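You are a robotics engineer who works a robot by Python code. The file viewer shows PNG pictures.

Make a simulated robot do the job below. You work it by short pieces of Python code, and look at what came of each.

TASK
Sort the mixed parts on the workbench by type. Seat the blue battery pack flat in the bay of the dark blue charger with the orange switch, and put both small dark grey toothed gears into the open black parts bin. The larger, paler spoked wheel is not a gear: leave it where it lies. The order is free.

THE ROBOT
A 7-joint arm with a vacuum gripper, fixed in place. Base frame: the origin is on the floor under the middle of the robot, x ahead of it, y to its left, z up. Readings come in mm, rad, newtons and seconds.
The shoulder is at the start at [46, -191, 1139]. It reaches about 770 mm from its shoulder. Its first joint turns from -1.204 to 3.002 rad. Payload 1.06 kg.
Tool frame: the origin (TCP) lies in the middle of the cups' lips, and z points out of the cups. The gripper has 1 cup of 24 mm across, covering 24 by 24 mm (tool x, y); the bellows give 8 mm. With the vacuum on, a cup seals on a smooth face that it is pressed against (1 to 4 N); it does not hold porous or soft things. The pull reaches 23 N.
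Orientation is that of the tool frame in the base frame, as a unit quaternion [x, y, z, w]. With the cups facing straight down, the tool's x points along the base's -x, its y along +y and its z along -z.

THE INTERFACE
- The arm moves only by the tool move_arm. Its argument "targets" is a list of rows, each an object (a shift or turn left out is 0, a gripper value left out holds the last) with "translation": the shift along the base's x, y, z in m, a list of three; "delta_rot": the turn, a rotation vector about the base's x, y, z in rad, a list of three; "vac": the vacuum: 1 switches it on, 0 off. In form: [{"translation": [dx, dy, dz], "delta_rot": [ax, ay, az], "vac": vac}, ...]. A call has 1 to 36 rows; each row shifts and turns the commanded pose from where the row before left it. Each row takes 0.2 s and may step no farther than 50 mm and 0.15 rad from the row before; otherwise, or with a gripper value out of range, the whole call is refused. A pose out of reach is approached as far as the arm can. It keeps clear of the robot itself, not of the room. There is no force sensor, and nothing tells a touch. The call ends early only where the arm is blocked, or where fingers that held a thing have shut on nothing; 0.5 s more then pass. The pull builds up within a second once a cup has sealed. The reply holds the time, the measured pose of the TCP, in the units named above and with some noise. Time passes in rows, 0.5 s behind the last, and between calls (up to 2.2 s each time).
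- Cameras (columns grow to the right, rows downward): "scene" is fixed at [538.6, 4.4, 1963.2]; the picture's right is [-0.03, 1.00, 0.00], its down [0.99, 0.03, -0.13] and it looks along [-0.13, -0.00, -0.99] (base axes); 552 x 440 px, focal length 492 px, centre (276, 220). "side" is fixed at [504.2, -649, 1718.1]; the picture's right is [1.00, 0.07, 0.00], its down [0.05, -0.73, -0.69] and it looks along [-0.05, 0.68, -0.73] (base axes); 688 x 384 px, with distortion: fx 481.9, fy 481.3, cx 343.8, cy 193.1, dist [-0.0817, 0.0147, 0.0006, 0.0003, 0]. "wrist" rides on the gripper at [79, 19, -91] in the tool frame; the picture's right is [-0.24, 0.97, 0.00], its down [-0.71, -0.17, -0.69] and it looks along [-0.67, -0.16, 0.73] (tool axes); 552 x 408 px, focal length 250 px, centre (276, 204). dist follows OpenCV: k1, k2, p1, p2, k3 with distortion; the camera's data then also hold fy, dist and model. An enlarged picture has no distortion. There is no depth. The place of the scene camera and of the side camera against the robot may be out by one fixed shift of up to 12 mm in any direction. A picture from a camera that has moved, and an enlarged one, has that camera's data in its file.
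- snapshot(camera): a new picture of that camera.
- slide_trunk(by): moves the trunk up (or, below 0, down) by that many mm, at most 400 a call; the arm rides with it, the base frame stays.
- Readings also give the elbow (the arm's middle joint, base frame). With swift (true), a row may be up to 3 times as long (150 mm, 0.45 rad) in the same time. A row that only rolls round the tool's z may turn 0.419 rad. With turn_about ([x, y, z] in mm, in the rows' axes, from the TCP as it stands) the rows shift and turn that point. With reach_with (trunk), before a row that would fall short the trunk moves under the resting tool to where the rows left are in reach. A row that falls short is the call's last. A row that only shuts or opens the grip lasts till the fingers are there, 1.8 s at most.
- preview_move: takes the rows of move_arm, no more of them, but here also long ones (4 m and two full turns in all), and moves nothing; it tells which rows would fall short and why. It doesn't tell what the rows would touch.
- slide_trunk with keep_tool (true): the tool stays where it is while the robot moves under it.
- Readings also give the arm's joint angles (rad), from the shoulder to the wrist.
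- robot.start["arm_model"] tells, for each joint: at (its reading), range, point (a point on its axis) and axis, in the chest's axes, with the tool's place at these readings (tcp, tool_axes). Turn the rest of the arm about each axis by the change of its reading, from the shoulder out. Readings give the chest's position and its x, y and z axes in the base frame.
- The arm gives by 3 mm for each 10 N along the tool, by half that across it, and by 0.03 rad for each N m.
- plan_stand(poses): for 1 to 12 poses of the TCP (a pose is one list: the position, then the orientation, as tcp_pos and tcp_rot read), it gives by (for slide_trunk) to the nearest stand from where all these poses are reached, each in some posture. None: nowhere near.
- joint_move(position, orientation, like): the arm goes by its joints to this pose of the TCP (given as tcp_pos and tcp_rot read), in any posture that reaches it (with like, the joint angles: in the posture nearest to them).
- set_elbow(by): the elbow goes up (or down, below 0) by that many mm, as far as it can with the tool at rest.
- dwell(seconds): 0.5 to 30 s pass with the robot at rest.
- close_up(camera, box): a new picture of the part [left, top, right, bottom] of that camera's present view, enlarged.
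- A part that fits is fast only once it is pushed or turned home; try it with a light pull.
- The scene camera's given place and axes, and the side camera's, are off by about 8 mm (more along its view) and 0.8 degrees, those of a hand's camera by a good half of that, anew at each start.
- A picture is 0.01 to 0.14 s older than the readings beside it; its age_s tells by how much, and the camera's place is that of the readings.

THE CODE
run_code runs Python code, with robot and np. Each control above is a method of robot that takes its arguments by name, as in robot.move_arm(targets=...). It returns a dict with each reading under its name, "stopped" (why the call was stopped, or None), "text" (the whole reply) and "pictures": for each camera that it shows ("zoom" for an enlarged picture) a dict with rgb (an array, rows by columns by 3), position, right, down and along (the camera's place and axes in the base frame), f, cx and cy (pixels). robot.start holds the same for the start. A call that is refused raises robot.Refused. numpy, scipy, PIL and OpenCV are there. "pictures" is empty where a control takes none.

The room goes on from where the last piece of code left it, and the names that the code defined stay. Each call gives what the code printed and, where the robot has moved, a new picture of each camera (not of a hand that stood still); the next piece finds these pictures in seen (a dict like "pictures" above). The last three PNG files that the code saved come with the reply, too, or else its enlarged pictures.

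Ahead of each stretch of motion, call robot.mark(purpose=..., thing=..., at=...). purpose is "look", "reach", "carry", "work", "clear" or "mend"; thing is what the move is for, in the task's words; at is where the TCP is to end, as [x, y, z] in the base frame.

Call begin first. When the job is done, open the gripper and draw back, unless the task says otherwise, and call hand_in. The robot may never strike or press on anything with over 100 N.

Request:
begin()

```text
The code runs in /workdir/runs/start0.
t: 0.0
tcp_pos: [299.8, -251.8, 1271.0]
tcp_rot: [0.0, 1.0, 0.001, 0.001]
joint angles: [0.354, 2.32, 0.815, 1.929, 2.583, -1.826, 0.841]
elbow: [69.6, -395.8, 1359.1]
trunk travel left (down, up): [-428.0, 64.0]
chest position: [27.1, -0.3, 1145.8]
chest axes: [[0.9333, 0.0, -0.3592], [0.0, 1.0, 0.0], [0.3592, 0.0, 0.9333]]
at 0 s; pictures: scene, wrist, side
```

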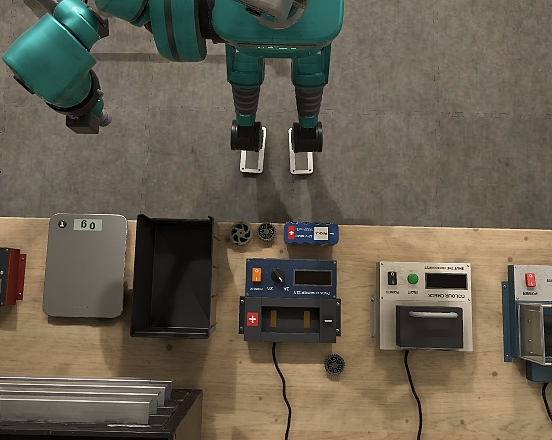

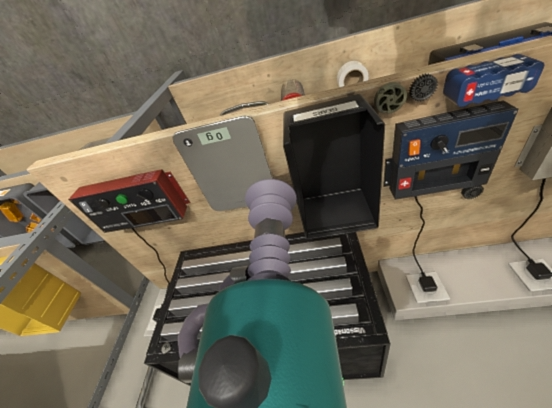

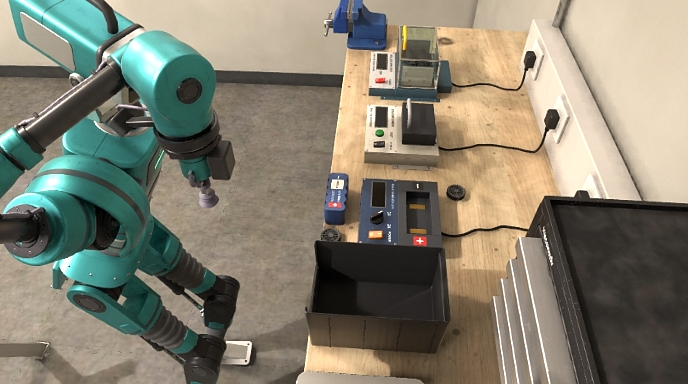

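```python
print(robot.start.keys())
print(robot.start['text'])
print(robot.start['arm_model'])
for k,v in robot.start['pictures'].items():
    print(k,{a:b for a,b in v.items() if a!='rgb'})
from PIL import Image
Z={}
def cu(cam,box,name):
    r=robot.close_up(camera=cam,box=box)
    p=r['pictures']['zoom']
    Z[name]=p
    Image.fromarray(p['rgb']).save(name+'.png')
    print(name,p['rgb'].shape,{a:b for a,b in p.items() if a!='rgb'})
    return p
cu('scene',[220,200,360,260],'s1')
cu('scene',[225,250,365,390],'s2')
cu('side',[300,155,480,265],'s3')
```

```text
dict_keys(['stopped', 'text', 't', 'tcp_pos', 'tcp_rot', 'joint angles', 'elbow', 'trunk travel left (down, up)', 'chest position', 'chest axes', 'pictures', 'arm_model'])
t: 0.0
tcp_pos: [299.8, -251.8, 1271.0]
tcp_rot: [0.0, 1.0, 0.001, 0.001]
joint angles: [0.354, 2.32, 0.815, 1.929, 2.583, -1.826, 0.841]
elbow: [69.6, -395.8, 1359.1]
trunk travel left (down, up): [-428.0, 64.0]
chest position: [27.1, -0.3, 1145.8]
chest axes: [[0.9333, 0.0, -0.3592], [0.0, 1.0, 0.0], [0.3592, 0.0, 0.9333]]
{'at': [0.35465, 2.32007, 0.81577, 1.92911, 2.58326, -1.82527, 0.8409], 'range': [[-1.15192, 2.96706], [-0.40143, 2.56563], [-2.56563, 2.56563], [0.03491, 2.51327], [-2.86234, 2.86234], [-2.00713, 2.00713], [-3.00197, 3.00197]], 'point': [[20.0, -124.4, 0.0], [20.0, -191.4, 0.0], [-1.4, -257.7, 57.8], [-38.2, -398.0, 213.8], [5.6, -348.5, 280.1], [143.7, -251.5, 384.5], [163.5, -251.6, 333.2]], 'axis': [[0.0, -1.0, 0.0], [-0.9378, 0.0, -0.3472], [-0.2365, -0.7322, 0.6387], [-0.8571, 0.4668, 0.2178], [0.5114, 0.7212, 0.4672], [0.6946, -0.667, 0.2693], [0.3608, -0.0008, -0.9326]], 'slides': [False, False, False, False, False, False, False], 'tcp': [209.7, -251.7, 213.8], 'tool_axes': [[-0.9326, 0.0003, -0.3608], [0.0006, 1.0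, -0.0007], [0.3608, -0.0008, -0.9326]]}
scene {'position': array([ 538.6,    4.4, 1963.2]), 'right': array([-0.0325,  0.9995,  0.    ]), 'down': array([ 0.9907,  0.0322, -0.1319]), 'along': array([-0.1319, -0.0043, -0.9913]), 'f': 491.6, 'cx': 276.0, 'cy': 220.0, 'age_s': 0.041}
wrist {'position': array([ 220.7, -233.2, 1360.2]), 'right': array([ 0.2351,  0.972 , -0.0011]), 'down': array([ 0.7068, -0.1702,  0.6866]), 'along': array([ 0.6672, -0.1622, -0.727 ]), 'f': 249.9, 'cx': 276.0, 'cy': 204.0, 'age_s': 0.035}
side {'position': array([ 504.2, -649. , 1718.1]), 'right': array([0.9974, 0.0721, 0.    ]), 'down': array([ 0.0525, -0.726 , -0.6857]), 'along': array([-0.0494,  0.6839, -0.7279]), 'f': 481.9, 'cx': 343.8, 'cy': 193.1, 'fy': 481.3, 'dist': array([-0.0817,  0.0147,  0.0006,  0.0003,  0.    ]), 'model': 'radial', 'age_s': 0.034}
s1 (440, 552, 3) {'position': array([ 538.6,    4.4, 1963.2]), 'right': array([-0.0325,  0.9995,  0.    ]), 'down': array([ 0.9907,  0.0322, -0.1319]), 'along': array([-0.1319, -0.0043, -0.9913]), 'f': 1938.5, 'cx': 220.8, 'cy': 180.6, 'age_s': 0.041}
s2 (440, 552, 3) {'position': array([ 538.6,    4.4, 1963.2]), 'right': array([-0.0325,  0.9995,  0.    ]), 'down': array([ 0.9907,  0.0322, -0.1319]), 'along': array([-0.1319, -0.0043, -0.9913]), 'f': 1545.2, 'cx': 216.3, 'cy': -94.3, 'age_s': 0.041}
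s3 (382, 688, 3) {'position': array([ 504.2, -649. , 1718.1]), 'right': array([0.9974, 0.0721, 0.    ]), 'down': array([ 0.0525, -0.726 , -0.6857]), 'along': array([-0.0494,  0.6839, -0.7279]), 'f': 1659.6, 'cx': 183.1, 'cy': 132.4, 'age_s': 0.034}
at 0 s; pictures: s1.png, s2.png, s3.png
```

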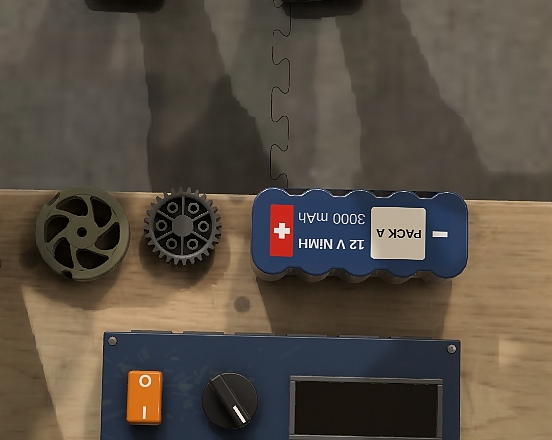

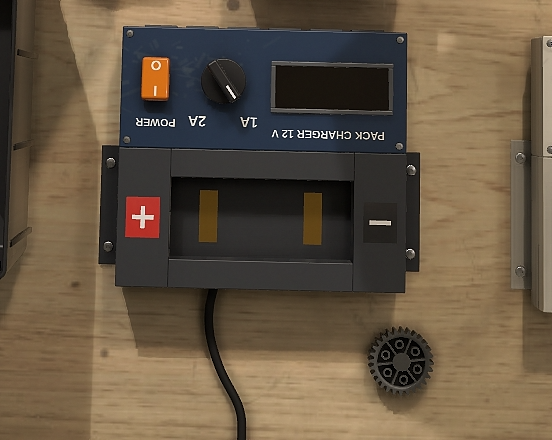

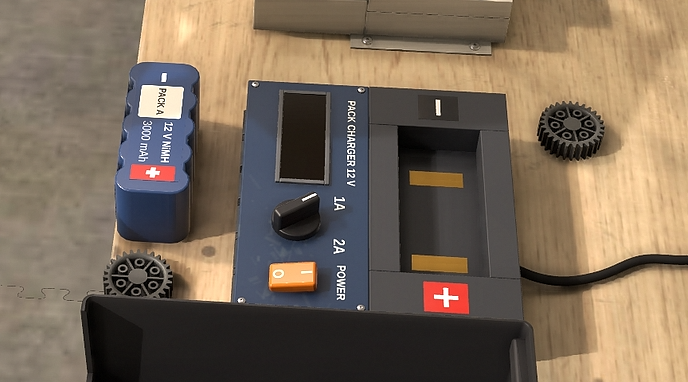

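```python
cu('scene',[268,198,360,271],'a1')
cu('side',[290,165,405,235],'a2')
cu('wrist',[360,40,552,200],'a3')
```

```text
a1 (440, 552, 3) {'position': array([ 538.6,    4.4, 1963.2]), 'right': array([-0.0325,  0.9995,  0.    ]), 'down': array([ 0.9907,  0.0322, -0.1319]), 'along': array([-0.1319, -0.0043, -0.9913]), 'f': 2949.9, 'cx': 48.0, 'cy': 133.0, 'age_s': 0.041}
a2 (382, 688, 3) {'position': array([ 504.2, -649. , 1718.1]), 'right': array([0.9974, 0.0721, 0.    ]), 'down': array([ 0.0525, -0.726 , -0.6857]), 'along': array([-0.0494,  0.6839, -0.7279]), 'f': 2623.8, 'cx': 323.7, 'cy': 153.5, 'age_s': 0.034}
a3 (408, 552, 3) {'position': array([ 220.7, -233.2, 1360.2]), 'right': array([ 0.2351,  0.972 , -0.0011]), 'down': array([ 0.7068, -0.1702,  0.6866]), 'along': array([ 0.6672, -0.1622, -0.727 ]), 'f': 637.3, 'cx': -151.8, 'cy': 418.2, 'age_s': 0.035}
at 0 s; pictures: a1.png, a2.png, a3.png
```

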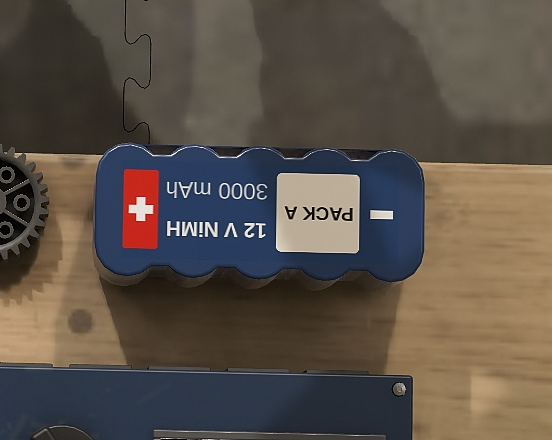

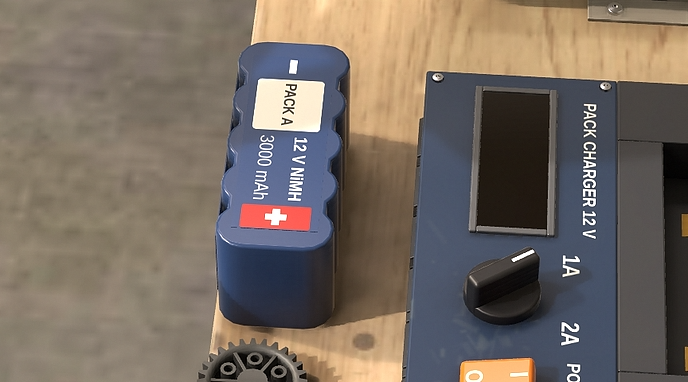

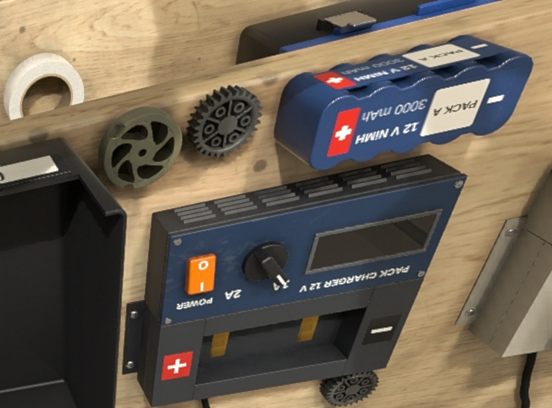

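```python
cu('scene',[245,285,337,358],'b1')
cu('side',[375,175,490,250],'b2')
cu('scene',[110,195,290,350],'b3')
```

```text
b1 (440, 552, 3) {'position': array([ 538.6,    4.4, 1963.2]), 'right': array([-0.0325,  0.9995,  0.    ]), 'down': array([ 0.9907,  0.0322, -0.1319]), 'along': array([-0.1319, -0.0043, -0.9913]), 'f': 2949.9, 'cx': 186.0, 'cy': -389.0, 'age_s': 0.041}
b2 (382, 688, 3) {'position': array([ 504.2, -649. , 1718.1]), 'right': array([0.9974, 0.0721, 0.    ]), 'down': array([ 0.0525, -0.726 , -0.6857]), 'along': array([-0.0494,  0.6839, -0.7279]), 'f': 2431.3, 'cx': -106.7, 'cy': 92.2, 'age_s': 0.034}
b3 (440, 552, 3) {'position': array([ 538.6,    4.4, 1963.2]), 'right': array([-0.0325,  0.9995,  0.    ]), 'down': array([ 0.9907,  0.0322, -0.1319]), 'along': array([-0.1319, -0.0043, -0.9913]), 'f': 1395.6, 'cx': 491.7, 'cy': 71.0, 'age_s': 0.041}
at 0 s; pictures: b1.png, b2.png, b3.png
```

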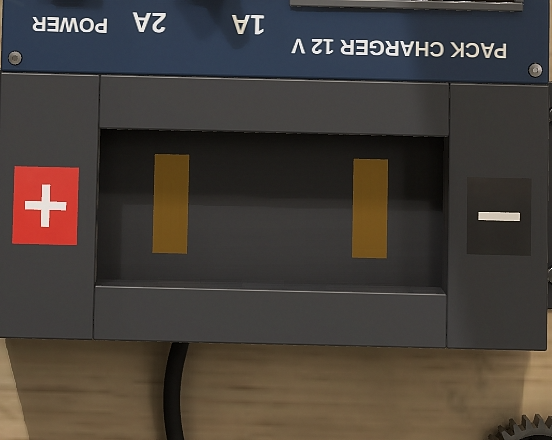

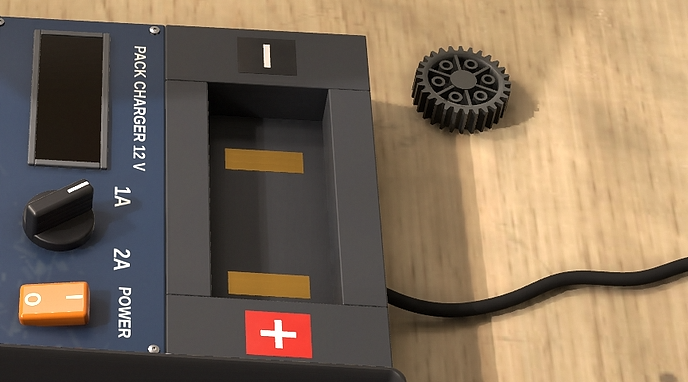

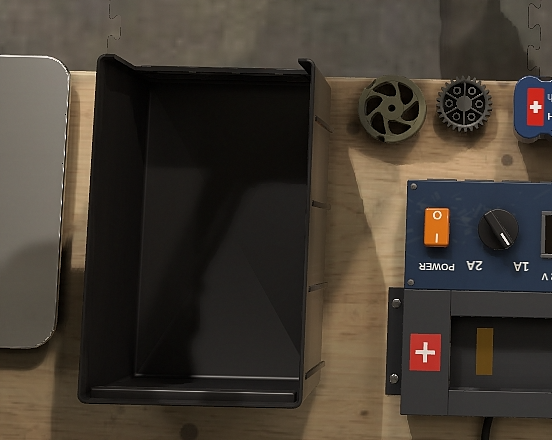

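```python
def ray(p,u,v):
    d=p['along']+p['right']*(u-p['cx'])/p['f']+p['down']*(v-p['cy'])/p['f']
    return np.array(p['position'],float),d/np.linalg.norm(d)
def tri(obs):
    A=np.zeros((3,3));b=np.zeros(3);R=[]
    for n,u,v in obs:
        o,d=ray(Z[n],u,v);M=np.eye(3)-np.outer(d,d);A+=M;b+=M@o;R.append((o,M))
    x=np.linalg.solve(A,b)
    return x.round(1),[round(float(np.linalg.norm(M@(x-o))),1) for o,M in R]
def onz(n,u,v,z):
    o,d=ray(Z[n],u,v);return o+d*(z-o[2])/d[2]
L={
'bplus':[('a1',141,209),('a2',275.5,217),('a3',343,133)],
'bminus':[('a1',381.5,215),('a2',293,67),('a3',496,99)],
'cplus':[('b1',45.5,205.5),('b2',278,334),('a3',177,366)],
'cminus':[('b1',499,216),('b2',267,56),('a3',382,329)],
'screw_nl':[('a1',400,389),('a2',438,77),('a3',458,183)],
'screw_fl':[('b1',535.5,70),('a2',605.5,86),('a3',421,274)],
'screw_fr':[('b1',15,58),('b2',153.5,349),('a3',167.5,321)],
'screw_nr':[('s1',112,341),('s3',241,301),('a3',177.5,242)],
'g1':[('s1',183,226),('s3',138.5,275),('a3',227,124)],
'g2':[('s2',402,361),('b2',463,80)],
'pad1':[('b1',171,204),('b2',269,285)],
'pad2':[('b1',370,208.5),('b2',264,161)],
'wheel':[('s1',82,233),('a3',143,150)],
}
for k,o in L.items():
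    print(k,tri(o), tri(o[:2]) if len(o)>2 else '')
```

```text
bplus (array([432.4,  32.8, 952.1]), [2.9, 4.0, 2.1]) (array([432.9,  32.7, 955.3]), [3.2, 3.2])
bminus (array([432.2, 115.9, 952.5]), [3.3, 4.4, 2.1]) (array([432.8, 115.2, 956.2]), [3.5, 3.5])
cplus (array([611.6, -42.4, 941.3]), [3.6, 3.5, 1.9]) (array([611.5, -41.5, 942.1]), [3.4, 3.4])
cminus (array([611.1, 112.7, 941.2]), [4.4, 4.9, 1.8]) (array([611. , 112.5, 943.9]), [4.5, 4.5])
screw_nl (array([491.7, 124.3, 941.7]), [3.8, 5.0, 2.6]) (array([492.1, 123.6, 946.2]), [4.0, 4.0])
screw_fl (array([561.4, 124. , 942.8]), [4.3, 4.6, 2.1]) (array([561.3, 123.9, 945.5]), [4.2, 4.2])
screw_fr (array([561.9, -54.5, 941.9]), [3.2, 3.5, 2.2]) (array([562. , -53.7, 943.5]), [3.1, 3.1])
screw_nr (array([492.2, -54.8, 942.2]), [2.6, 3.4, 1.9]) (array([492.5, -54.4, 944.3]), [2.8, 2.8])
g1 (array([427.3, -19.9, 915.3]), [2.6, 4.5, 2.9]) (array([428.3, -19.8, 919.5]), [3.1, 3.1])
g2 (array([702.7, 131.3, 915.6]), [5.3, 5.3]) 
pad1 (array([611.4,   1.1, 920.5]), [3.8, 3.8]) 
pad2 (array([611.1,  70.1, 921.3]), [4.2, 4.2]) 
wheel (array([430.5, -75.1, 913.9]), [0.5, 0.5])
at 0 s; pictures: none, as the robot has not moved
```

```python
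q=[0,1,0,0]
P=[[427,-20,912],[432,74,950],[611,35,965],[703,131,912],[703,131,1060],[520,-190,1070],[520,-190,930]]
for p in P:
    try: print(p,robot.plan_stand(poses=[p+q])['text'])
    except Exception as e: print(p,e)
print(robot.plan_stand(poses=[p+q for p in P]))
cur=np.array(robot.start['tcp_pos'])
for p in P:
    r=robot.preview_move(targets=[{'translation':list((np.array(p)-cur)/1000)}]); print(p,r['text'])
cu('scene',[222,210,292,260],'g1')
cu('scene',[305,340,365,390],'g2')
cu('side',[290,225,470,365],'bin')
```

```text
[427, -20, 912] by: 0.0
[432, 74, 950] by: 0.0
[611, 35, 965] by: None
[703, 131, 912] by: None
[703, 131, 1060] by: None
[520, -190, 1070] by: 0.0
[520, -190, 930] by: 0.0
{'stopped': None, 'text': 'by: None', 'by': None, 'pictures': {}}
[427, -20, 912] would fall short: row 1 (row 1: joint 1, 2 at its end (1 is at the shoulder); short by 70.0 mm and 0.0 rad; another posture of the arm reaches the last pose; with reach_with the robot looks for a place from which the rows are in reach)
[432, 74, 950] would fall short: row 1 (row 1: joint 2 at its end (1 is at the shoulder); short by 189.0 mm and 0.0 rad; another posture of the arm reaches the last pose; with reach_with the robot looks for a place from which the rows are in reach)
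[611, 35, 965] would fall short: row 1 (row 1: joint 2 at its end (1 is at the shoulder); short by 248.0 mm and 0.0 rad; no clear posture reaches the last pose from here; it does with the tool turned by [0.367, -0.367, 0.0] rad about the base axes; with reach_with the robot looks for a place from which the rows are in reach)
[703, 131, 912] would fall short: row 1 (row 1: joint 2 at its end (1 is at the shoulder); short by 405.0 mm and 0.0 rad; no clear posture reaches the last pose from here; with reach_with the robot looks for a place from which the rows are in reach)
[703, 131, 1060] would fall short: row 1 (row 1: joint 2 at its end (1 is at the shoulder); short by 386.0 mm and 0.0 rad; no clear posture reaches the last pose from here; with reach_with the robot looks for a place from which the rows are in reach)
[520, -190, 1070] every row is in reach
[520, -190, 930] every row is in reach
g1 (440, 552, 3) {'position': array([ 538.6,    4.4, 1963.2]), 'right': array([-0.0325,  0.9995,  0.    ]), 'down': array([ 0.9907,  0.0322, -0.1319]), 'along': array([-0.1319, -0.0043, -0.9913]), 'f': 3877.0, 'cx': 425.8, 'cy': 101.7, 'age_s': 0.041}
g2 (440, 552, 3) {'position': array([ 538.6,    4.4, 1963.2]), 'right': array([-0.0325,  0.9995,  0.    ]), 'down': array([ 0.9907,  0.0322, -0.1319]), 'along': array([-0.1319, -0.0043, -0.9913]), 'f': 4326.5, 'cx': -243.2, 'cy': -1056.0, 'age_s': 0.041}
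bin (382, 688, 3) {'position': array([ 504.2, -649. , 1718.1]), 'right': array([0.9974, 0.0721, 0.    ]), 'down': array([ 0.0525, -0.726 , -0.6857]), 'along': array([-0.0494,  0.6839, -0.7279]), 'f': 1289.9, 'cx': 245.2, 'cy': -85.7, 'age_s': 0.034}
at 0 s; pictures: scene, wrist, side, g1.png, g2.png, bin.png
```

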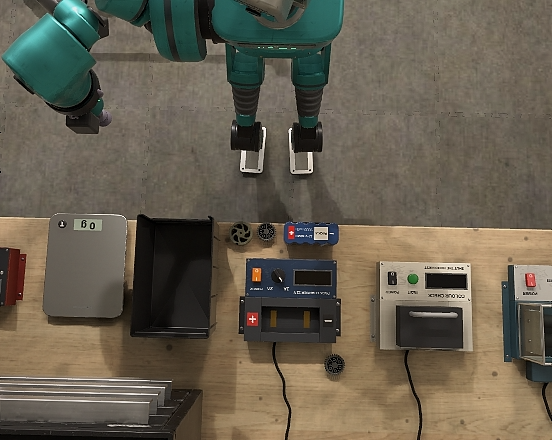

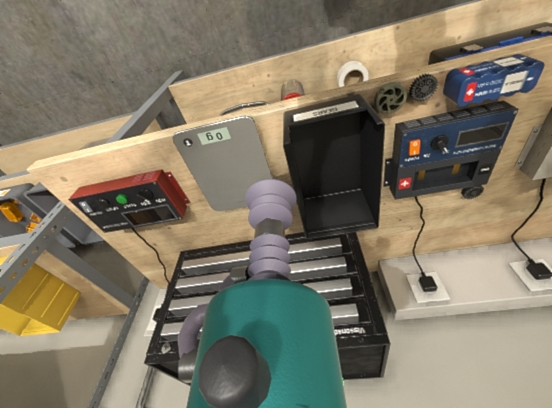

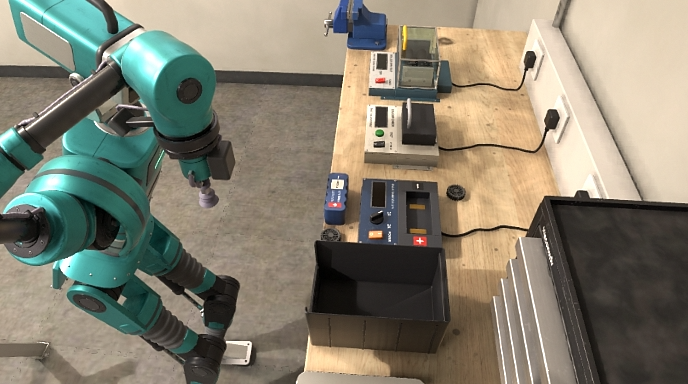

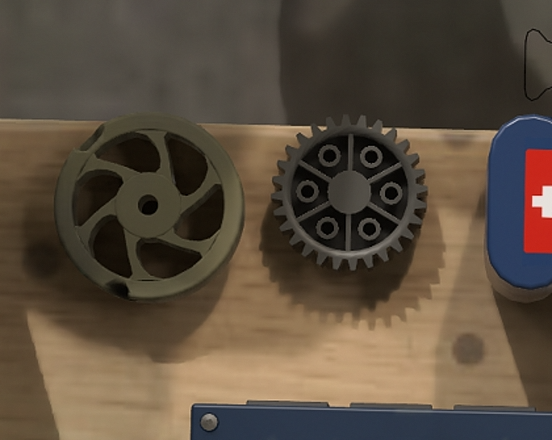

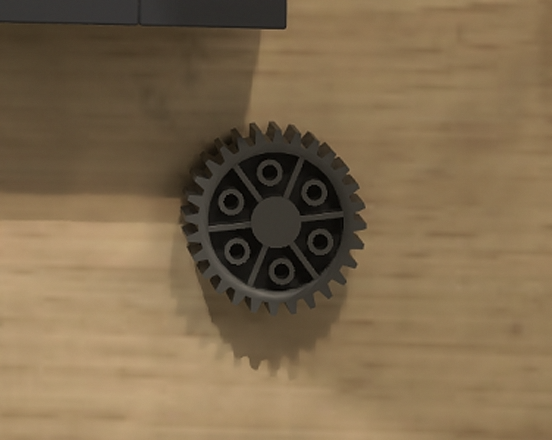

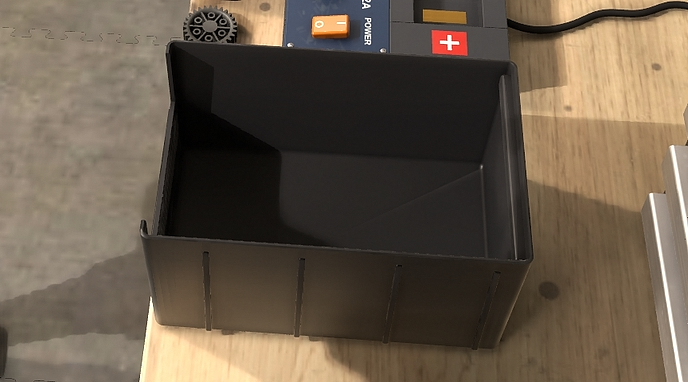

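```python
from scipy.spatial.transform import Rotation as Rot
R0=Rot.from_quat([0,1,0,0])
def quat(rv=(0,0,0),yaw=0):
    return list((Rot.from_rotvec(rv)*Rot.from_rotvec([0,0,yaw])*R0).as_quat())
import time
t=time.time()
for p in ([611,35,965],[611,35,1010],[703,131,912]):
    for yaw in (0,0.8,1.57,-0.8,-1.57,3.14):
        print(p,yaw,robot.plan_stand(poses=[p+quat(yaw=yaw)])['by'])
for x in range(540,720,20):
    print(x,[robot.plan_stand(poses=[[x,y,z]+quat()])['by'] for y,z in ((-191,965),(35,965),(131,912))])
print(time.time()-t)
```

```text
[611, 35, 965] 0 None
[611, 35, 965] 0.8 None
[611, 35, 965] 1.57 None
[611, 35, 965] -0.8 None
[611, 35, 965] -1.57 None
[611, 35, 965] 3.14 None
[611, 35, 1010] 0 None
[611, 35, 1010] 0.8 None
[611, 35, 1010] 1.57 None
[611, 35, 1010] -0.8 None
[611, 35, 1010] -1.57 None
[611, 35, 1010] 3.14 None
[703, 131, 912] 0 None
[703, 131, 912] 0.8 None
[703, 131, 912] 1.57 None
[703, 131, 912] -0.8 None
[703, 131, 912] -1.57 None
[703, 131, 912] 3.14 None
540 [-100.0, -100.0, None]
560 [-100.0, -100.0, None]
580 [-100.0, None, None]
600 [-100.0, None, None]
620 [-100.0, None, None]
640 [None, None, None]
660 [None, None, None]
680 [None, None, None]
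700 [None, None, None]
2.2297096252441406
at 0 s; pictures: scene, wrist, side
```

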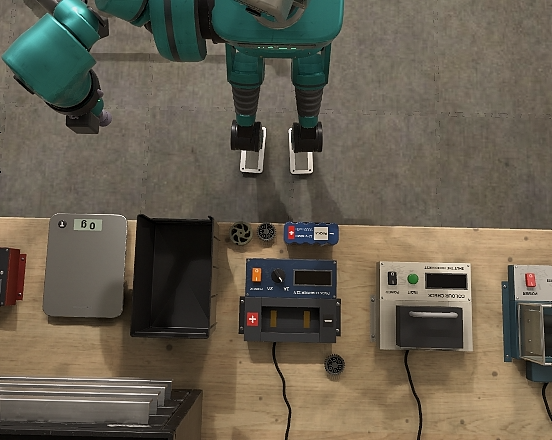

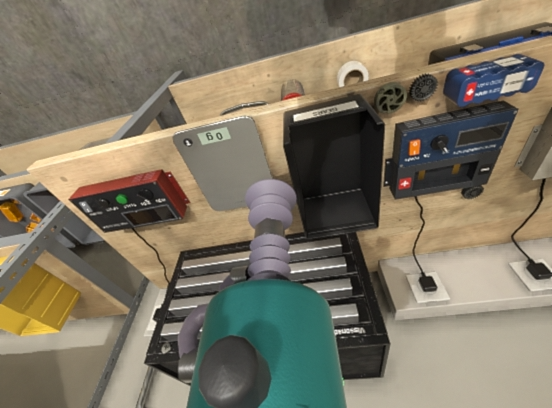

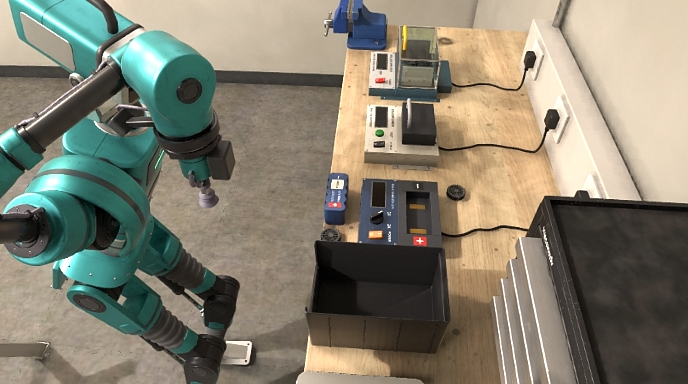

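```python
AM=robot.start['arm_model']
q0=np.array(AM['at']);PT=np.array(AM['point']);AX=np.array(AM['axis']);AX/=np.linalg.norm(AX,axis=1)[:,None]
LIM=np.array(AM['range'])
def fk_chest(q):
    R=np.eye(3);t=np.zeros(3);pts=[]
    for i in range(7):
        pts.append(R@PT[i]+t)
        Ri=Rot.from_rotvec(AX[i]*(q[i]-q0[i])).as_matrix()
        t=R@(PT[i]-Ri@PT[i])+t;R=R@Ri
    return R@np.array(AM['tcp'])+t,R@np.array(AM['tool_axes']).T,np.array(pts)
CP=np.array(robot.start['chest position']);CR=np.array(robot.start['chest axes']).T
def fk(q,cp=None,cr=None):
    cp=CP if cp is None else cp;cr=CR if cr is None else cr
    p,R,pts=fk_chest(q);return cr@p+cp,cr@R,pts@cr.T+cp
p,R,pts=fk(q0);print(p,R.round(3),pts.round(0))
for q4 in (0.035,0.1,0.2,0.3,0.4,0.6,0.8,1.0,1.5):
    qq=q0.copy();qq[3]=q4;p,R,pts=fk(qq);print(q4,np.linalg.norm(pts[5]-pts[1]))
# probe horizontal-tool reach
qh=quat(rv=(0,-np.pi/2,0))
for z in (700,800,900,1000,1100,1200):
    print(z,[(x,robot.plan_stand(poses=[[x,-191,z]+qh])['by']) for x in range(740,960,20)])
```

```text
[ 299.60997 -252.      1270.0153 ] [[-1.     0.     0.002]
 [ 0.     1.    -0.001]
 [-0.002 -0.001 -1.   ]] [[  46. -125. 1139.]
 [  46. -192. 1139.]
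 [  47. -258. 1200.]
 [  68. -398. 1359.]
 [ 133. -349. 1405.]
 [ 299. -252. 1453.]
 [ 299. -252. 1398.]]
0.035 584.5541139327133
0.1 586.8338219534352
0.2 589.1403625404167
0.3 589.9865651558536
0.4 589.3702509422219
0.6 583.760082660959
0.8 572.3672471685189
1.0 555.308567785054
1.5 489.1667032186321
700 [(740, -300.0), (760, -300.0), (780, -400.0), (800, -400.0), (820, -400.0), (840, -400.0), (860, -400.0), (880, -400.0), (900, None), (920, None), (940, None)]
800 [(740, -300.0), (760, -300.0), (780, -400.0), (800, -400.0), (820, -400.0), (840, -400.0), (860, -400.0), (880, -400.0), (900, None), (920, None), (940, None)]
900 [(740, -200.0), (760, -300.0), (780, -300.0), (800, -300.0), (820, -300.0), (840, -400.0), (860, -400.0), (880, None), (900, None), (920, None), (940, None)]
1000 [(740, -200.0), (760, -200.0), (780, -200.0), (800, -200.0), (820, -200.0), (840, None), (860, None), (880, None), (900, None), (920, None), (940, None)]
1100 [(740, -100.0), (760, -100.0), (780, -100.0), (800, -100.0), (820, None), (840, None), (860, None), (880, None), (900, None), (920, None), (940, None)]
1200 [(740, 0.0), (760, 0.0), (780, 0.0), (800, None), (820, None), (840, None), (860, None), (880, None), (900, None), (920, None), (940, None)]
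at 0 s; pictures: scene, wrist, side
```

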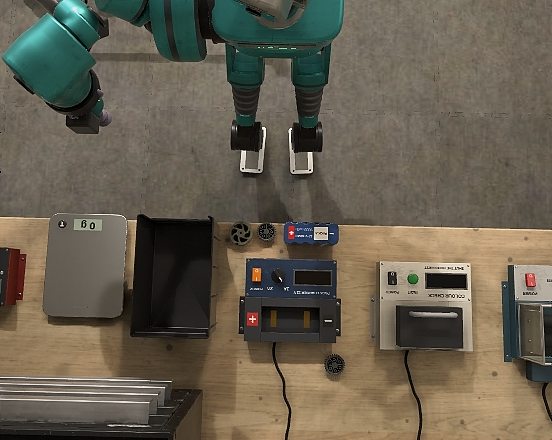

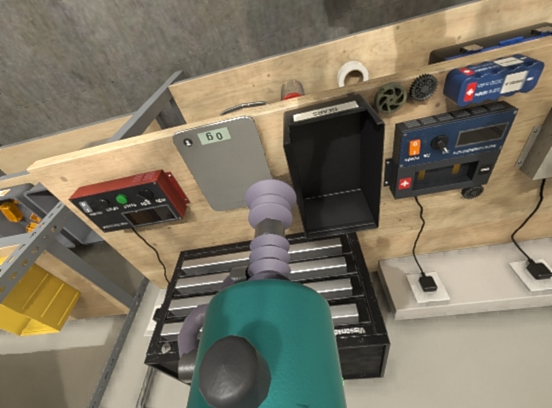

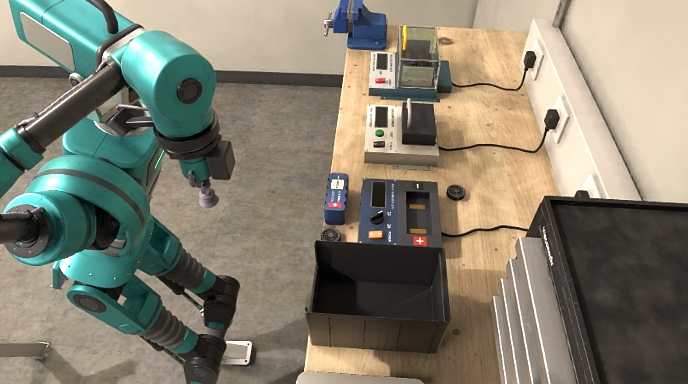

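```python
def lean(p,deg,sh=(50,-191),yaw=0):
    d=np.array([p[0]-sh[0],p[1]-sh[1],0.]);d/=np.linalg.norm(d)
    ax=np.cross([0,0,-1.],d)
    return quat(rv=ax*np.radians(deg),yaw=yaw)
for p in ([611,35,968],[611,35,1010],[703,131,915]):
    print(p,[(a,robot.plan_stand(poses=[p+lean(p,a)])['by']) for a in (4,6,8,10,12,15,20,25,30,35,40,45,50,55,60,70,80)])
for z in (600,700,750,800,850,900,950,1000,1050,1100,1150,1200,1250,1300):
    lo,hi=700,950;b=None
    for i in range(7):
        m=(lo+hi)/2;r=robot.plan_stand(poses=[[m,-191,z]+qh])['by']
        if r is None:hi=m
        else: lo=m;b=r
    print(z,lo,b)
```

```text
[611, 35, 968] [(4, None), (6, None), (8, None), (10, None), (12, -100.0), (15, -100.0), (20, -100.0), (25, -100.0), (30, -100.0), (35, -100.0), (40, -100.0), (45, -100.0), (50, 0.0), (55, 0.0), (60, 0.0), (70, 0.0), (80, 0.0)]
[611, 35, 1010] [(4, None), (6, None), (8, None), (10, None), (12, None), (15, 0.0), (20, 0.0), (25, 0.0), (30, -100.0), (35, -100.0), (40, -100.0), (45, 0.0), (50, 0.0), (55, 0.0), (60, 0.0), (70, 0.0), (80, 0.0)]
[703, 131, 915] [(4, None), (6, None), (8, None), (10, None), (12, None), (15, None), (20, None), (25, None), (30, None), (35, None), (40, None), (45, None), (50, -200.0), (55, -200.0), (60, -200.0), (70, -300.0), (80, -300.0)]
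600 875.78125 -400.0
700 891.40625 -400.0
750 891.40625 -400.0
800 887.5 -400.0
850 877.734375 -400.0
900 866.015625 -400.0
950 850.390625 -300.0
1000 836.71875 -300.0
1050 823.046875 -200.0
1100 813.28125 -100.0
1150 805.46875 -100.0
1200 793.75 -100.0
1250 782.03125 0.0
1300 770.3125 0.0
at 0 s; pictures: scene, wrist, side
```

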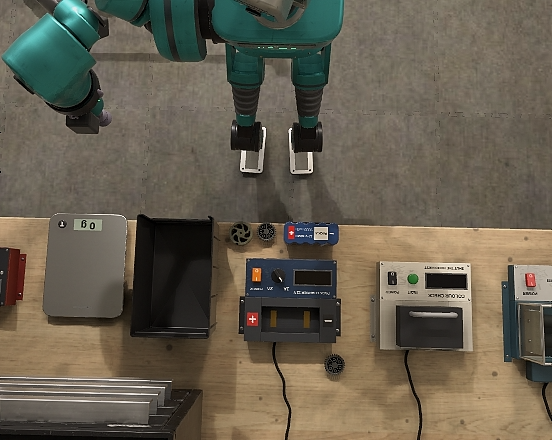

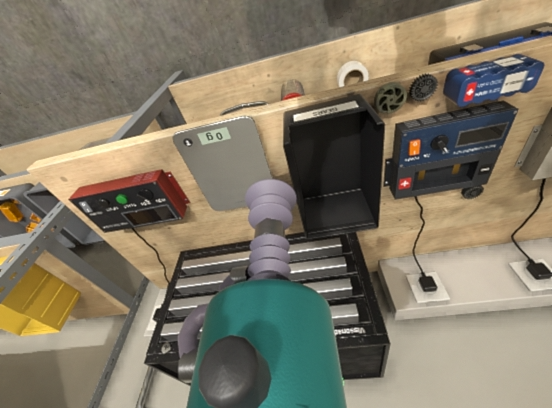

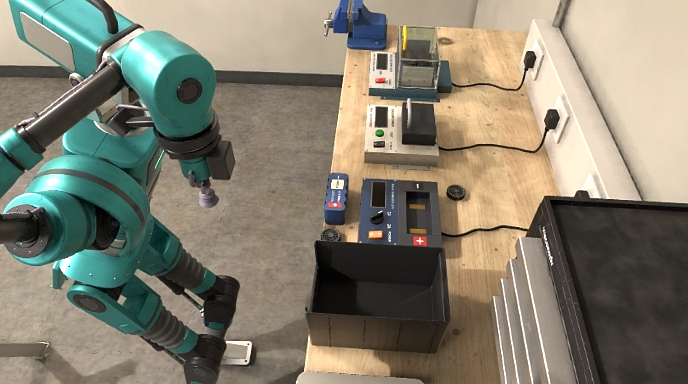

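```python
sh=np.array([46,-191.7,1139.])
for ang in (-50,-65):
  for Rr in (550,565,575,582,586,590,600,630):
    w=sh+Rr*np.array([np.cos(np.radians(ang))*np.cos(.1),np.sin(np.radians(ang))*np.cos(.1),np.sin(.1)])
    p=w-[0,0,183]
    r=robot.preview_move(targets=[{'translation':list((p-cur)/1000)}]); print(ang,Rr,r['text'])
print('bin corners')
for k,o in {'near+y':[('b3',309,62),('bin',170,44)],'far+y':[('b3',299,405),('bin',513,64)],'far-y':[('b3',81,400),('bin',529,261)],'near-y':[('b3',99,57),('bin',143,235)],
 'floor far +y':[('b3',322,371),('bin',483,165)],'knot':[('a1',80,321),('a2',364,341),('a3',260,166)]}.items():
    print(k,tri(o))
cu('side',[150,110,270,220],'tool')
cu('wrist',[170,150,370,330],'tool2')
cu('scene',[40,70,140,150],'tool3')
```

```text
-50 550 every row is in reach
-50 565 every row is in reach
-50 575 every row is in reach
-50 582 every row is in reach
-50 586 every row is in reach
-50 590 every row is in reach
-50 600 would fall short: row 1 (row 1: the arm is stretched; short by 8.0 mm and 0.0 rad; no clear posture reaches the last pose from here; it does with the tool turned by [-0.192, -0.192, 0.0] rad about the base axes; with reach_with the robot looks for a place from which the rows are in reach)
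-50 630 would fall short: row 1 (row 1: the arm is stretched; short by 47.0 mm and 0.0 rad; no clear posture reaches the last pose from here; it does with the tool turned by [-0.367, -0.367, 0.0] rad about the base axes; with reach_with the robot looks for a place from which the rows are in reach)
-65 550 every row is in reach
-65 565 every row is in reach
-65 575 every row is in reach
-65 582 every row is in reach
-65 586 every row is in reach
-65 590 every row is in reach
-65 600 would fall short: row 1 (row 1: the arm is stretched; short by 8.0 mm and 0.0 rad; no clear posture reaches the last pose from here; it does with the tool turned by [-0.524, 0.0, 0.0] rad about the base axes; with reach_with the robot looks for a place from which the rows are in reach)
-65 630 would fall short: row 1 (row 1: the arm is stretched; short by 48.0 mm and 0.0 rad; no clear posture reaches the last pose from here; it does with the tool turned by [-0.524, 0.0, 0.0] rad about the base axes; with reach_with the robot looks for a place from which the rows are in reach)
bin corners
near+y (array([ 413.8, -123.4, 1028. ]), [1.8, 1.8])
far+y (array([ 642.3, -119.7, 1022.8]), [2.9, 2.9])
far-y (array([ 642.9, -263.7, 1021.7]), [1.9, 1.9])
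near-y (array([ 414.3, -266. , 1026.8]), [1.2, 1.2])
floor far +y (array([ 634.4, -120.4,  900.1]), [7.2, 7.2])
knot (array([468.6,  13.1, 903. ]), [3.3, 4.1, 2.2])
tool (382, 688, 3) {'position': array([ 504.2, -649. , 1718.1]), 'right': array([0.9974, 0.0721, 0.    ]), 'down': array([ 0.0525, -0.726 , -0.6857]), 'along': array([-0.0494,  0.6839, -0.7279]), 'f': 1645.6, 'cx': 806.5, 'cy': 289.0, 'age_s': 0.034}
tool2 (408, 552, 3) {'position': array([ 220.7, -233.2, 1360.2]), 'right': array([ 0.2351,  0.972 , -0.0011]), 'down': array([ 0.7068, -0.1702,  0.6866]), 'along': array([ 0.6672, -0.1622, -0.727 ]), 'f': 566.5, 'cx': 289.6, 'cy': 122.4, 'age_s': 0.035}
tool3 (440, 552, 3) {'position': array([ 538.6,    4.4, 1963.2]), 'right': array([-0.0325,  0.9995,  0.    ]), 'down': array([ 0.9907,  0.0322, -0.1319]), 'along': array([-0.1319, -0.0043, -0.9913]), 'f': 2704.0, 'cx': 1299.0, 'cy': 825.0, 'age_s': 0.041}
at 0 s; pictures: scene, wrist, side, tool.png, tool2.png, tool3.png
```

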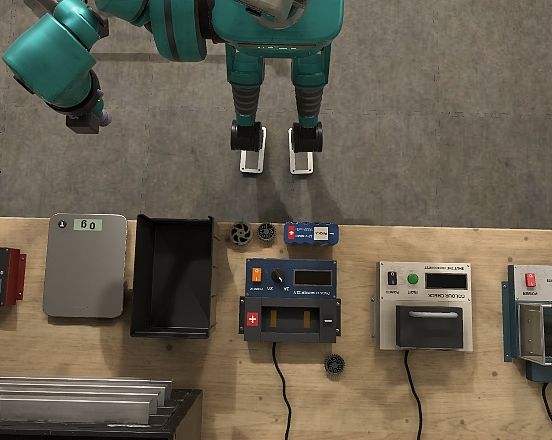

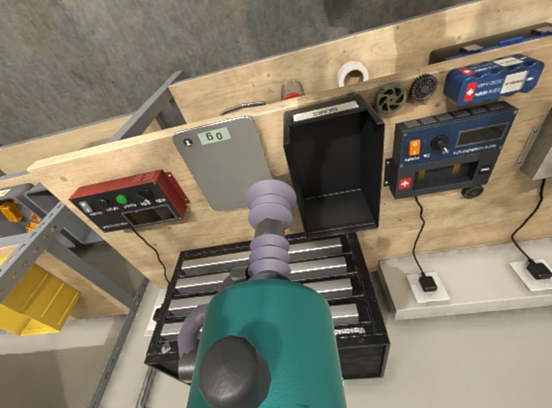

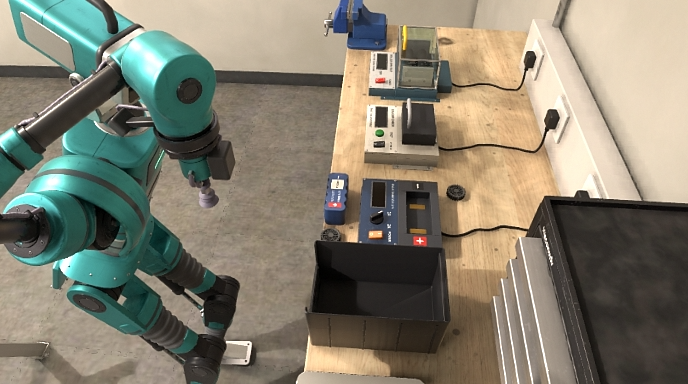

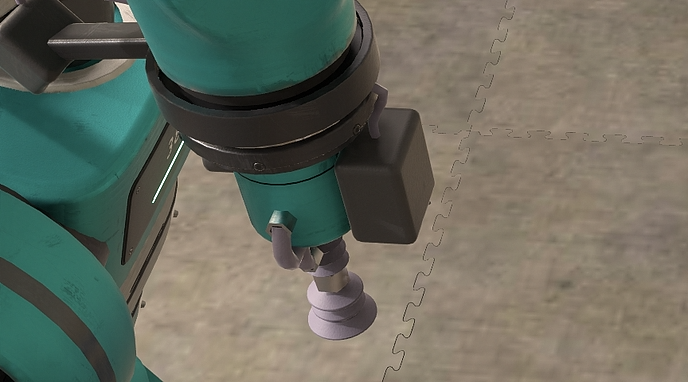

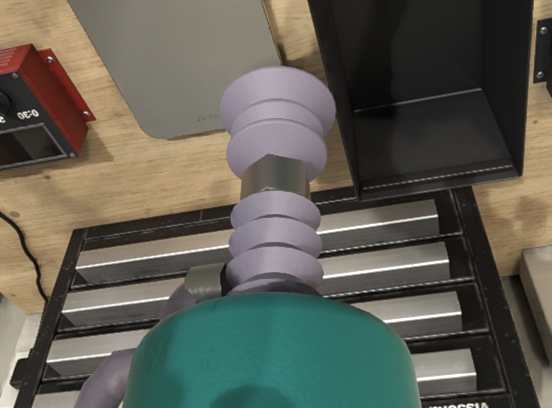

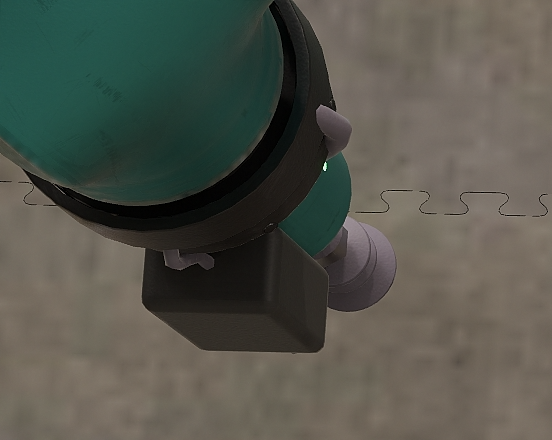

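```python
from scipy.optimize import least_squares
import cv2
print(robot.preview_move(targets=[{'translation':[0.01,0,0]}]))
for i in range(3):
    r=robot.snapshot(camera='wrist');print(r['text'],{a:b for a,b in r['pictures']['wrist'].items() if a!='rgb'})
def proj(p,X):
    d=np.atleast_2d(X)-p['position'];z=d@p['along']
    return np.c_[p['cx']+p['f']*(d@p['right'])/z,p['cy']+p['f']*(d@p['down'])/z]
th=np.linspace(0,2*np.pi,73)
circ=np.c_[np.cos(th),np.sin(th),0*th]
for n in ('tool','tool2','tool3'):
    uv=proj(Z[n],np.array([299.7,-251.9,1270])+12*circ);print(n,uv.min(0),uv.max(0))
def trunk_guess(by):
    a=np.radians(21.05-by*0.045)
    cr=Rot.from_rotvec([0,a,0]).as_matrix()
    s=np.array([46-0.24*by,-0.3,1139+by]);return s-cr@np.array([20,0,0]),cr
def swivel(pts):
    s,e,w=pts[1],pts[3],pts[5];u=(w-s)/np.linalg.norm(w-s)
    out=np.cross(u,[0,0,1.]);out/=np.linalg.norm(out);up=np.cross(out,u)
    d=pts[2]-s
    return np.arctan2(d@up,d@out)
def ik(p,qt,phi,seed,cp=None,cr=None):
    Rt=Rot.from_quat(qt).as_matrix()
    def f(q):
        a,R,pts=fk(q,cp,cr)
        return np.r_[a-p,200*Rot.from_matrix(R@Rt.T).as_rotvec(),20*(swivel(pts)-phi)]
    s=least_squares(f,np.clip(seed,LIM[:,0]+1e-3,LIM[:,1]-1e-3),bounds=(LIM[:,0],LIM[:,1]))
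    return s.x,np.linalg.norm(s.fun[:6]),s.fun[6]/20
rng=np.random.default_rng(0)
cp,cr=trunk_guess(-90)
for phi in (0.2,0.6,1.0):
    sols=[]
    for i in range(25):
        x,e,ep=ik(np.array([427,-20,1000.]),quat(),phi,rng.uniform(LIM[:,0],LIM[:,1]),cp,cr)
        if e<0.5 and abs(ep)<.02 and not any(np.abs(x-s).max()<.05 for s in sols): sols.append(x)
    for s in sols: print(phi,s.round(2),fk(s,cp,cr)[2][3].round(0))
```

```text
{'stopped': None, 'text': 'every row is in reach', 'every row is in reach': '', 'pictures': {}}
taken {'position': array([ 220.7, -233.2, 1360.2]), 'right': array([ 0.2351,  0.972 , -0.0011]), 'down': array([ 0.7068, -0.1702,  0.6866]), 'along': array([ 0.6672, -0.1622, -0.727 ]), 'f': 249.9, 'cx': 276.0, 'cy': 204.0, 'age_s': 0.035}
taken {'position': array([ 220.7, -233.2, 1360.2]), 'right': array([ 0.2351,  0.972 , -0.0011]), 'down': array([ 0.7068, -0.1702,  0.6866]), 'along': array([ 0.6672, -0.1622, -0.727 ]), 'f': 249.9, 'cx': 276.0, 'cy': 204.0, 'age_s': 0.035}
taken {'position': array([ 220.7, -233.2, 1360.2]), 'right': array([ 0.2351,  0.972 , -0.0011]), 'down': array([ 0.7068, -0.1702,  0.6866]), 'along': array([ 0.6672, -0.1622, -0.727 ]), 'f': 249.9, 'cx': 276.0, 'cy': 204.0, 'age_s': 0.035}
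tool [298.61826264 287.65794765] [364.85102103 335.55874607]
tool2 [235.80998075  64.12389282] [348.09470366 147.80446624]
tool3 [320.67748223 205.05742247] [410.92989722 291.84387822]
0.2 [ 2.4   0.4  -1.69  1.53 -1.21  1.63 -2.02] [ 335. -284. 1157.]
0.2 [ 2.41  0.44 -1.55  1.96  1.98 -1.61  1.53] [ 330. -294. 1160.]
0.6 [ 2.72  0.36 -1.9   1.93  2.19 -1.33  1.38] [ 294. -274. 1233.]
0.6 [ 2.71  0.34 -2.12  1.57 -0.9   1.35 -2.17] [ 301. -268. 1227.]
1.0 [ 2.96  0.17 -2.51  1.63 -0.53  1.12 -2.42] [ 260. -227. 1281.]
at 0 s; pictures: scene, wrist, side
```

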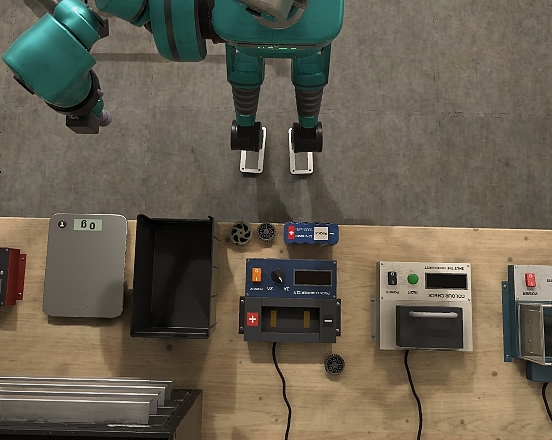

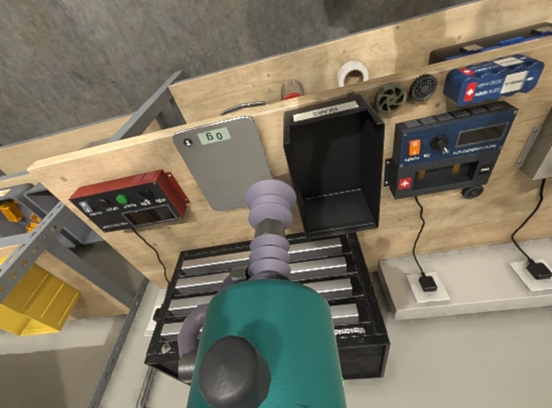

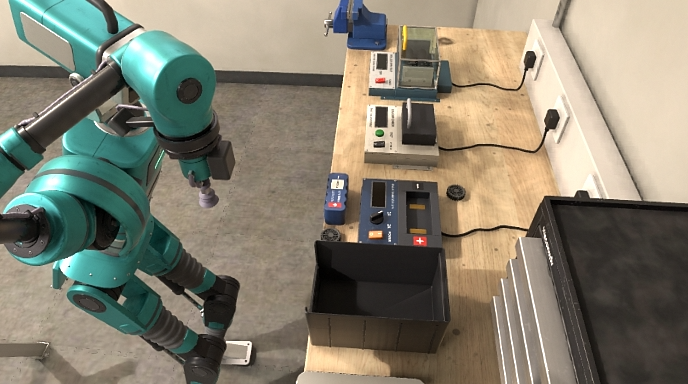

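```python
seed=np.array([2.41,0.44,-1.55,1.96,1.98,-1.61,1.53])
for phi in (0.1,0.3):
    q1,e,ep=ik(np.array([425,-22,1100.]),quat(),phi,seed);print(phi,q1.round(2),e,ep)
    for s in np.linspace(0,1,9):
        p,R,pts=fk(q0+(q1-q0)*s);print(p.round(0),R[:,2].round(2),pts[3].round(0))
def trunk_guess(by):
    a=np.radians(21.05-by*0.045)
    cr=Rot.from_rotvec([0,a,0]).as_matrix()
    s=np.array([np.interp(-by,[0,100,200,300,400],[46,69.4,87.5,114.6,144.4]),-0.3,1139+by]);return s-cr@np.array([20,0,0]),cr
def ik_free(p,qt,seed,cp,cr):
    Rt=Rot.from_quat(qt).as_matrix()
    def f(q):
        a,R,pts=fk(q,cp,cr)
        return np.r_[a-p,600*Rot.from_matrix(R@Rt.T).as_rotvec(),0.02*(q-seed)]
    s=least_squares(f,np.clip(seed,LIM[:,0]+1e-3,LIM[:,1]-1e-3),bounds=(LIM[:,0],LIM[:,1]),max_nfev=60)
    return s.x,np.linalg.norm(s.fun[:6])
def minlean(p,by):
    cp,cr=trunk_guess(by);lo,hi=-4,70;best=None
    sd=np.array([2.1,-0.2,-1.5,0.7,1.6,-1.4,1.2])
    for i in range(8):
        m=(lo+hi)/2;x,e=ik_free(np.array(p,float),lean(p,m),sd,cp,cr)
        if e<0.4:hi=m;best=x
        else:lo=m
    return round(hi,1),best.round(2),fk(best,cp,cr)[2][3].round(0)
for by in (0,-50,-100,-150):
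    for p in ([611,35,966],[611,35,997],[700,130,923]):
        print(by,p,minlean(p,by))
```

```text
0.1 [ 2.27  0.42 -1.46  1.87  1.93 -1.71  1.49] 1.2069780487996851e-11 8.766876113952549e-13
[ 300. -252. 1270.] [ 0. -0. -1.] [  68. -398. 1359.]
[ 296. -330. 1252.] [ 0.09  0.2  -0.98] [  34. -448. 1300.]
[ 305. -373. 1208.] [ 0.14  0.39 -0.91] [  31. -480. 1230.]
[ 334. -371. 1157.] [ 0.12  0.55 -0.83] [  61. -493. 1165.]
[ 375. -326. 1119.] [ 0.03  0.63 -0.77] [ 118. -485. 1120.]
[ 411. -249. 1102.] [-0.08  0.63 -0.77] [ 187. -458. 1106.]
[ 430. -160. 1101.] [-0.16  0.51 -0.84] [ 252. -413. 1126.]
[ 430.  -79. 1102.] [-0.14  0.29 -0.95] [ 299. -355. 1172.]
[ 425.  -22. 1100.] [ 0.  0. -1.] [ 317. -288. 1234.]
0.3 [ 2.42  0.41 -1.64  1.86  2.03 -1.57  1.43] 4.691752832910822e-12 -3.785305402459471e-13
[ 300. -252. 1270.] [ 0. -0. -1.] [  68. -398. 1359.]
[ 296. -329. 1252.] [ 0.1   0.22 -0.97] [  31. -448. 1299.]
[ 307. -369. 1208.] [ 0.15  0.44 -0.89] [  29. -481. 1228.]
[ 339. -361. 1159.] [ 0.13  0.6  -0.79] [  62. -493. 1163.]
[ 381. -308. 1126.] [ 0.04  0.69 -0.72] [ 122. -485. 1123.]
[ 414. -226. 1113.] [-0.09  0.68 -0.73] [ 193. -456. 1117.]
[ 427. -135. 1111.] [-0.17  0.55 -0.82] [ 256. -410. 1147.]
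[ 425.  -62. 1107.] [-0.15  0.31 -0.94] [ 295. -352. 1203.]
[ 425.  -22. 1100.] [ 0.  0. -1.] [ 301. -286. 1271.]
0 [611, 35, 966] (4.4, array([ 1.96, -0.27, -1.59,  0.44,  1.57, -1.51,  0.71]), array([ 329.,  -84., 1144.]))
0 [611, 35, 997] (4.7, array([ 2.01, -0.29, -1.55,  0.4 ,  1.57, -1.56,  0.69]), array([ 327.,  -79., 1160.]))
0 [700, 130, 923] (50.9, array([ 1.81, -0.37, -2.22,  0.4 ,  1.57, -0.42,  1.12]), array([ 314.,  -60., 1088.]))
-50 [611, 35, 966] (1.8, array([ 2.08, -0.29, -1.51,  0.4 ,  1.57, -1.64,  0.7 ]), array([ 337.,  -77., 1120.]))
-50 [611, 35, 997] (3.2, array([ 2.16, -0.26, -1.61,  0.46,  1.71, -1.64,  0.72]), array([ 337.,  -86., 1140.]))
-50 [700, 130, 923] (42.8, array([ 1.92, -0.36, -1.76,  0.41,  1.4 , -0.75,  0.92]), array([ 329.,  -58., 1068.]))
-100 [611, 35, 966] (0.9, array([ 2.25, -0.27, -1.66,  0.45,  1.8 , -1.7 ,  0.72]), array([ 345.,  -83., 1103.]))
-100 [611, 35, 997] (2.9, array([ 2.3 , -0.28, -1.61,  0.42,  1.78, -1.72,  0.72]), array([ 340.,  -81., 1117.]))
-100 [700, 130, 923] (38.5, array([ 2.07, -0.35, -1.66,  0.45,  1.43, -0.94,  0.89]), array([ 342.,  -61., 1050.]))
-150 [611, 35, 966] (1.8, array([ 2.33, -0.29, -1.38,  0.4 ,  1.57, -1.82,  0.72]), array([ 347.,  -77., 1070.]))
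-150 [611, 35, 997] (4.7, array([ 2.39, -0.29, -1.36,  0.4 ,  1.57, -1.83,  0.72]), array([ 342.,  -79., 1086.]))
-150 [700, 130, 923] (37.0, array([ 2.22, -0.38, -1.69,  0.4 ,  1.57, -1.03,  0.84]), array([ 345.,  -53., 1030.]))
at 0 s; pictures: none, as the robot has not moved
```

```python
robot.mark(purpose='reach',thing='near small dark grey gear',at=[427,-20,912])
q1,e,ep=ik(np.array([425,-22,1120.]),quat(),0.3,seed)
r=robot.joint_move(position=[425,-22,1120],orientation=[0,1,0,0],like=[float(v) for v in q1]);print(r['text'])
ST={}
def keep(name,r):
    ST[name]=r
if r['stopped'] is None:
    keep('p1',r); Z['w1']=robot.snapshot(camera='wrist')['pictures']['wrist']
    r=robot.slide_trunk(by=-80);print(r['text']);keep('p2',r)
    Z['w2']=robot.snapshot(camera='wrist')['pictures']['wrist']
```

```text
Traceback (most recent call last):
  File "code12", line 4, in <module>
    r=robot.joint_move(position=[425,-22,1120],orientation=[0,1,0,0],like=[float(v) for v in q1]);print(r['text'])
Refused: it found no way there; nothing moved
at 0 s; pictures: scene, wrist, side
```

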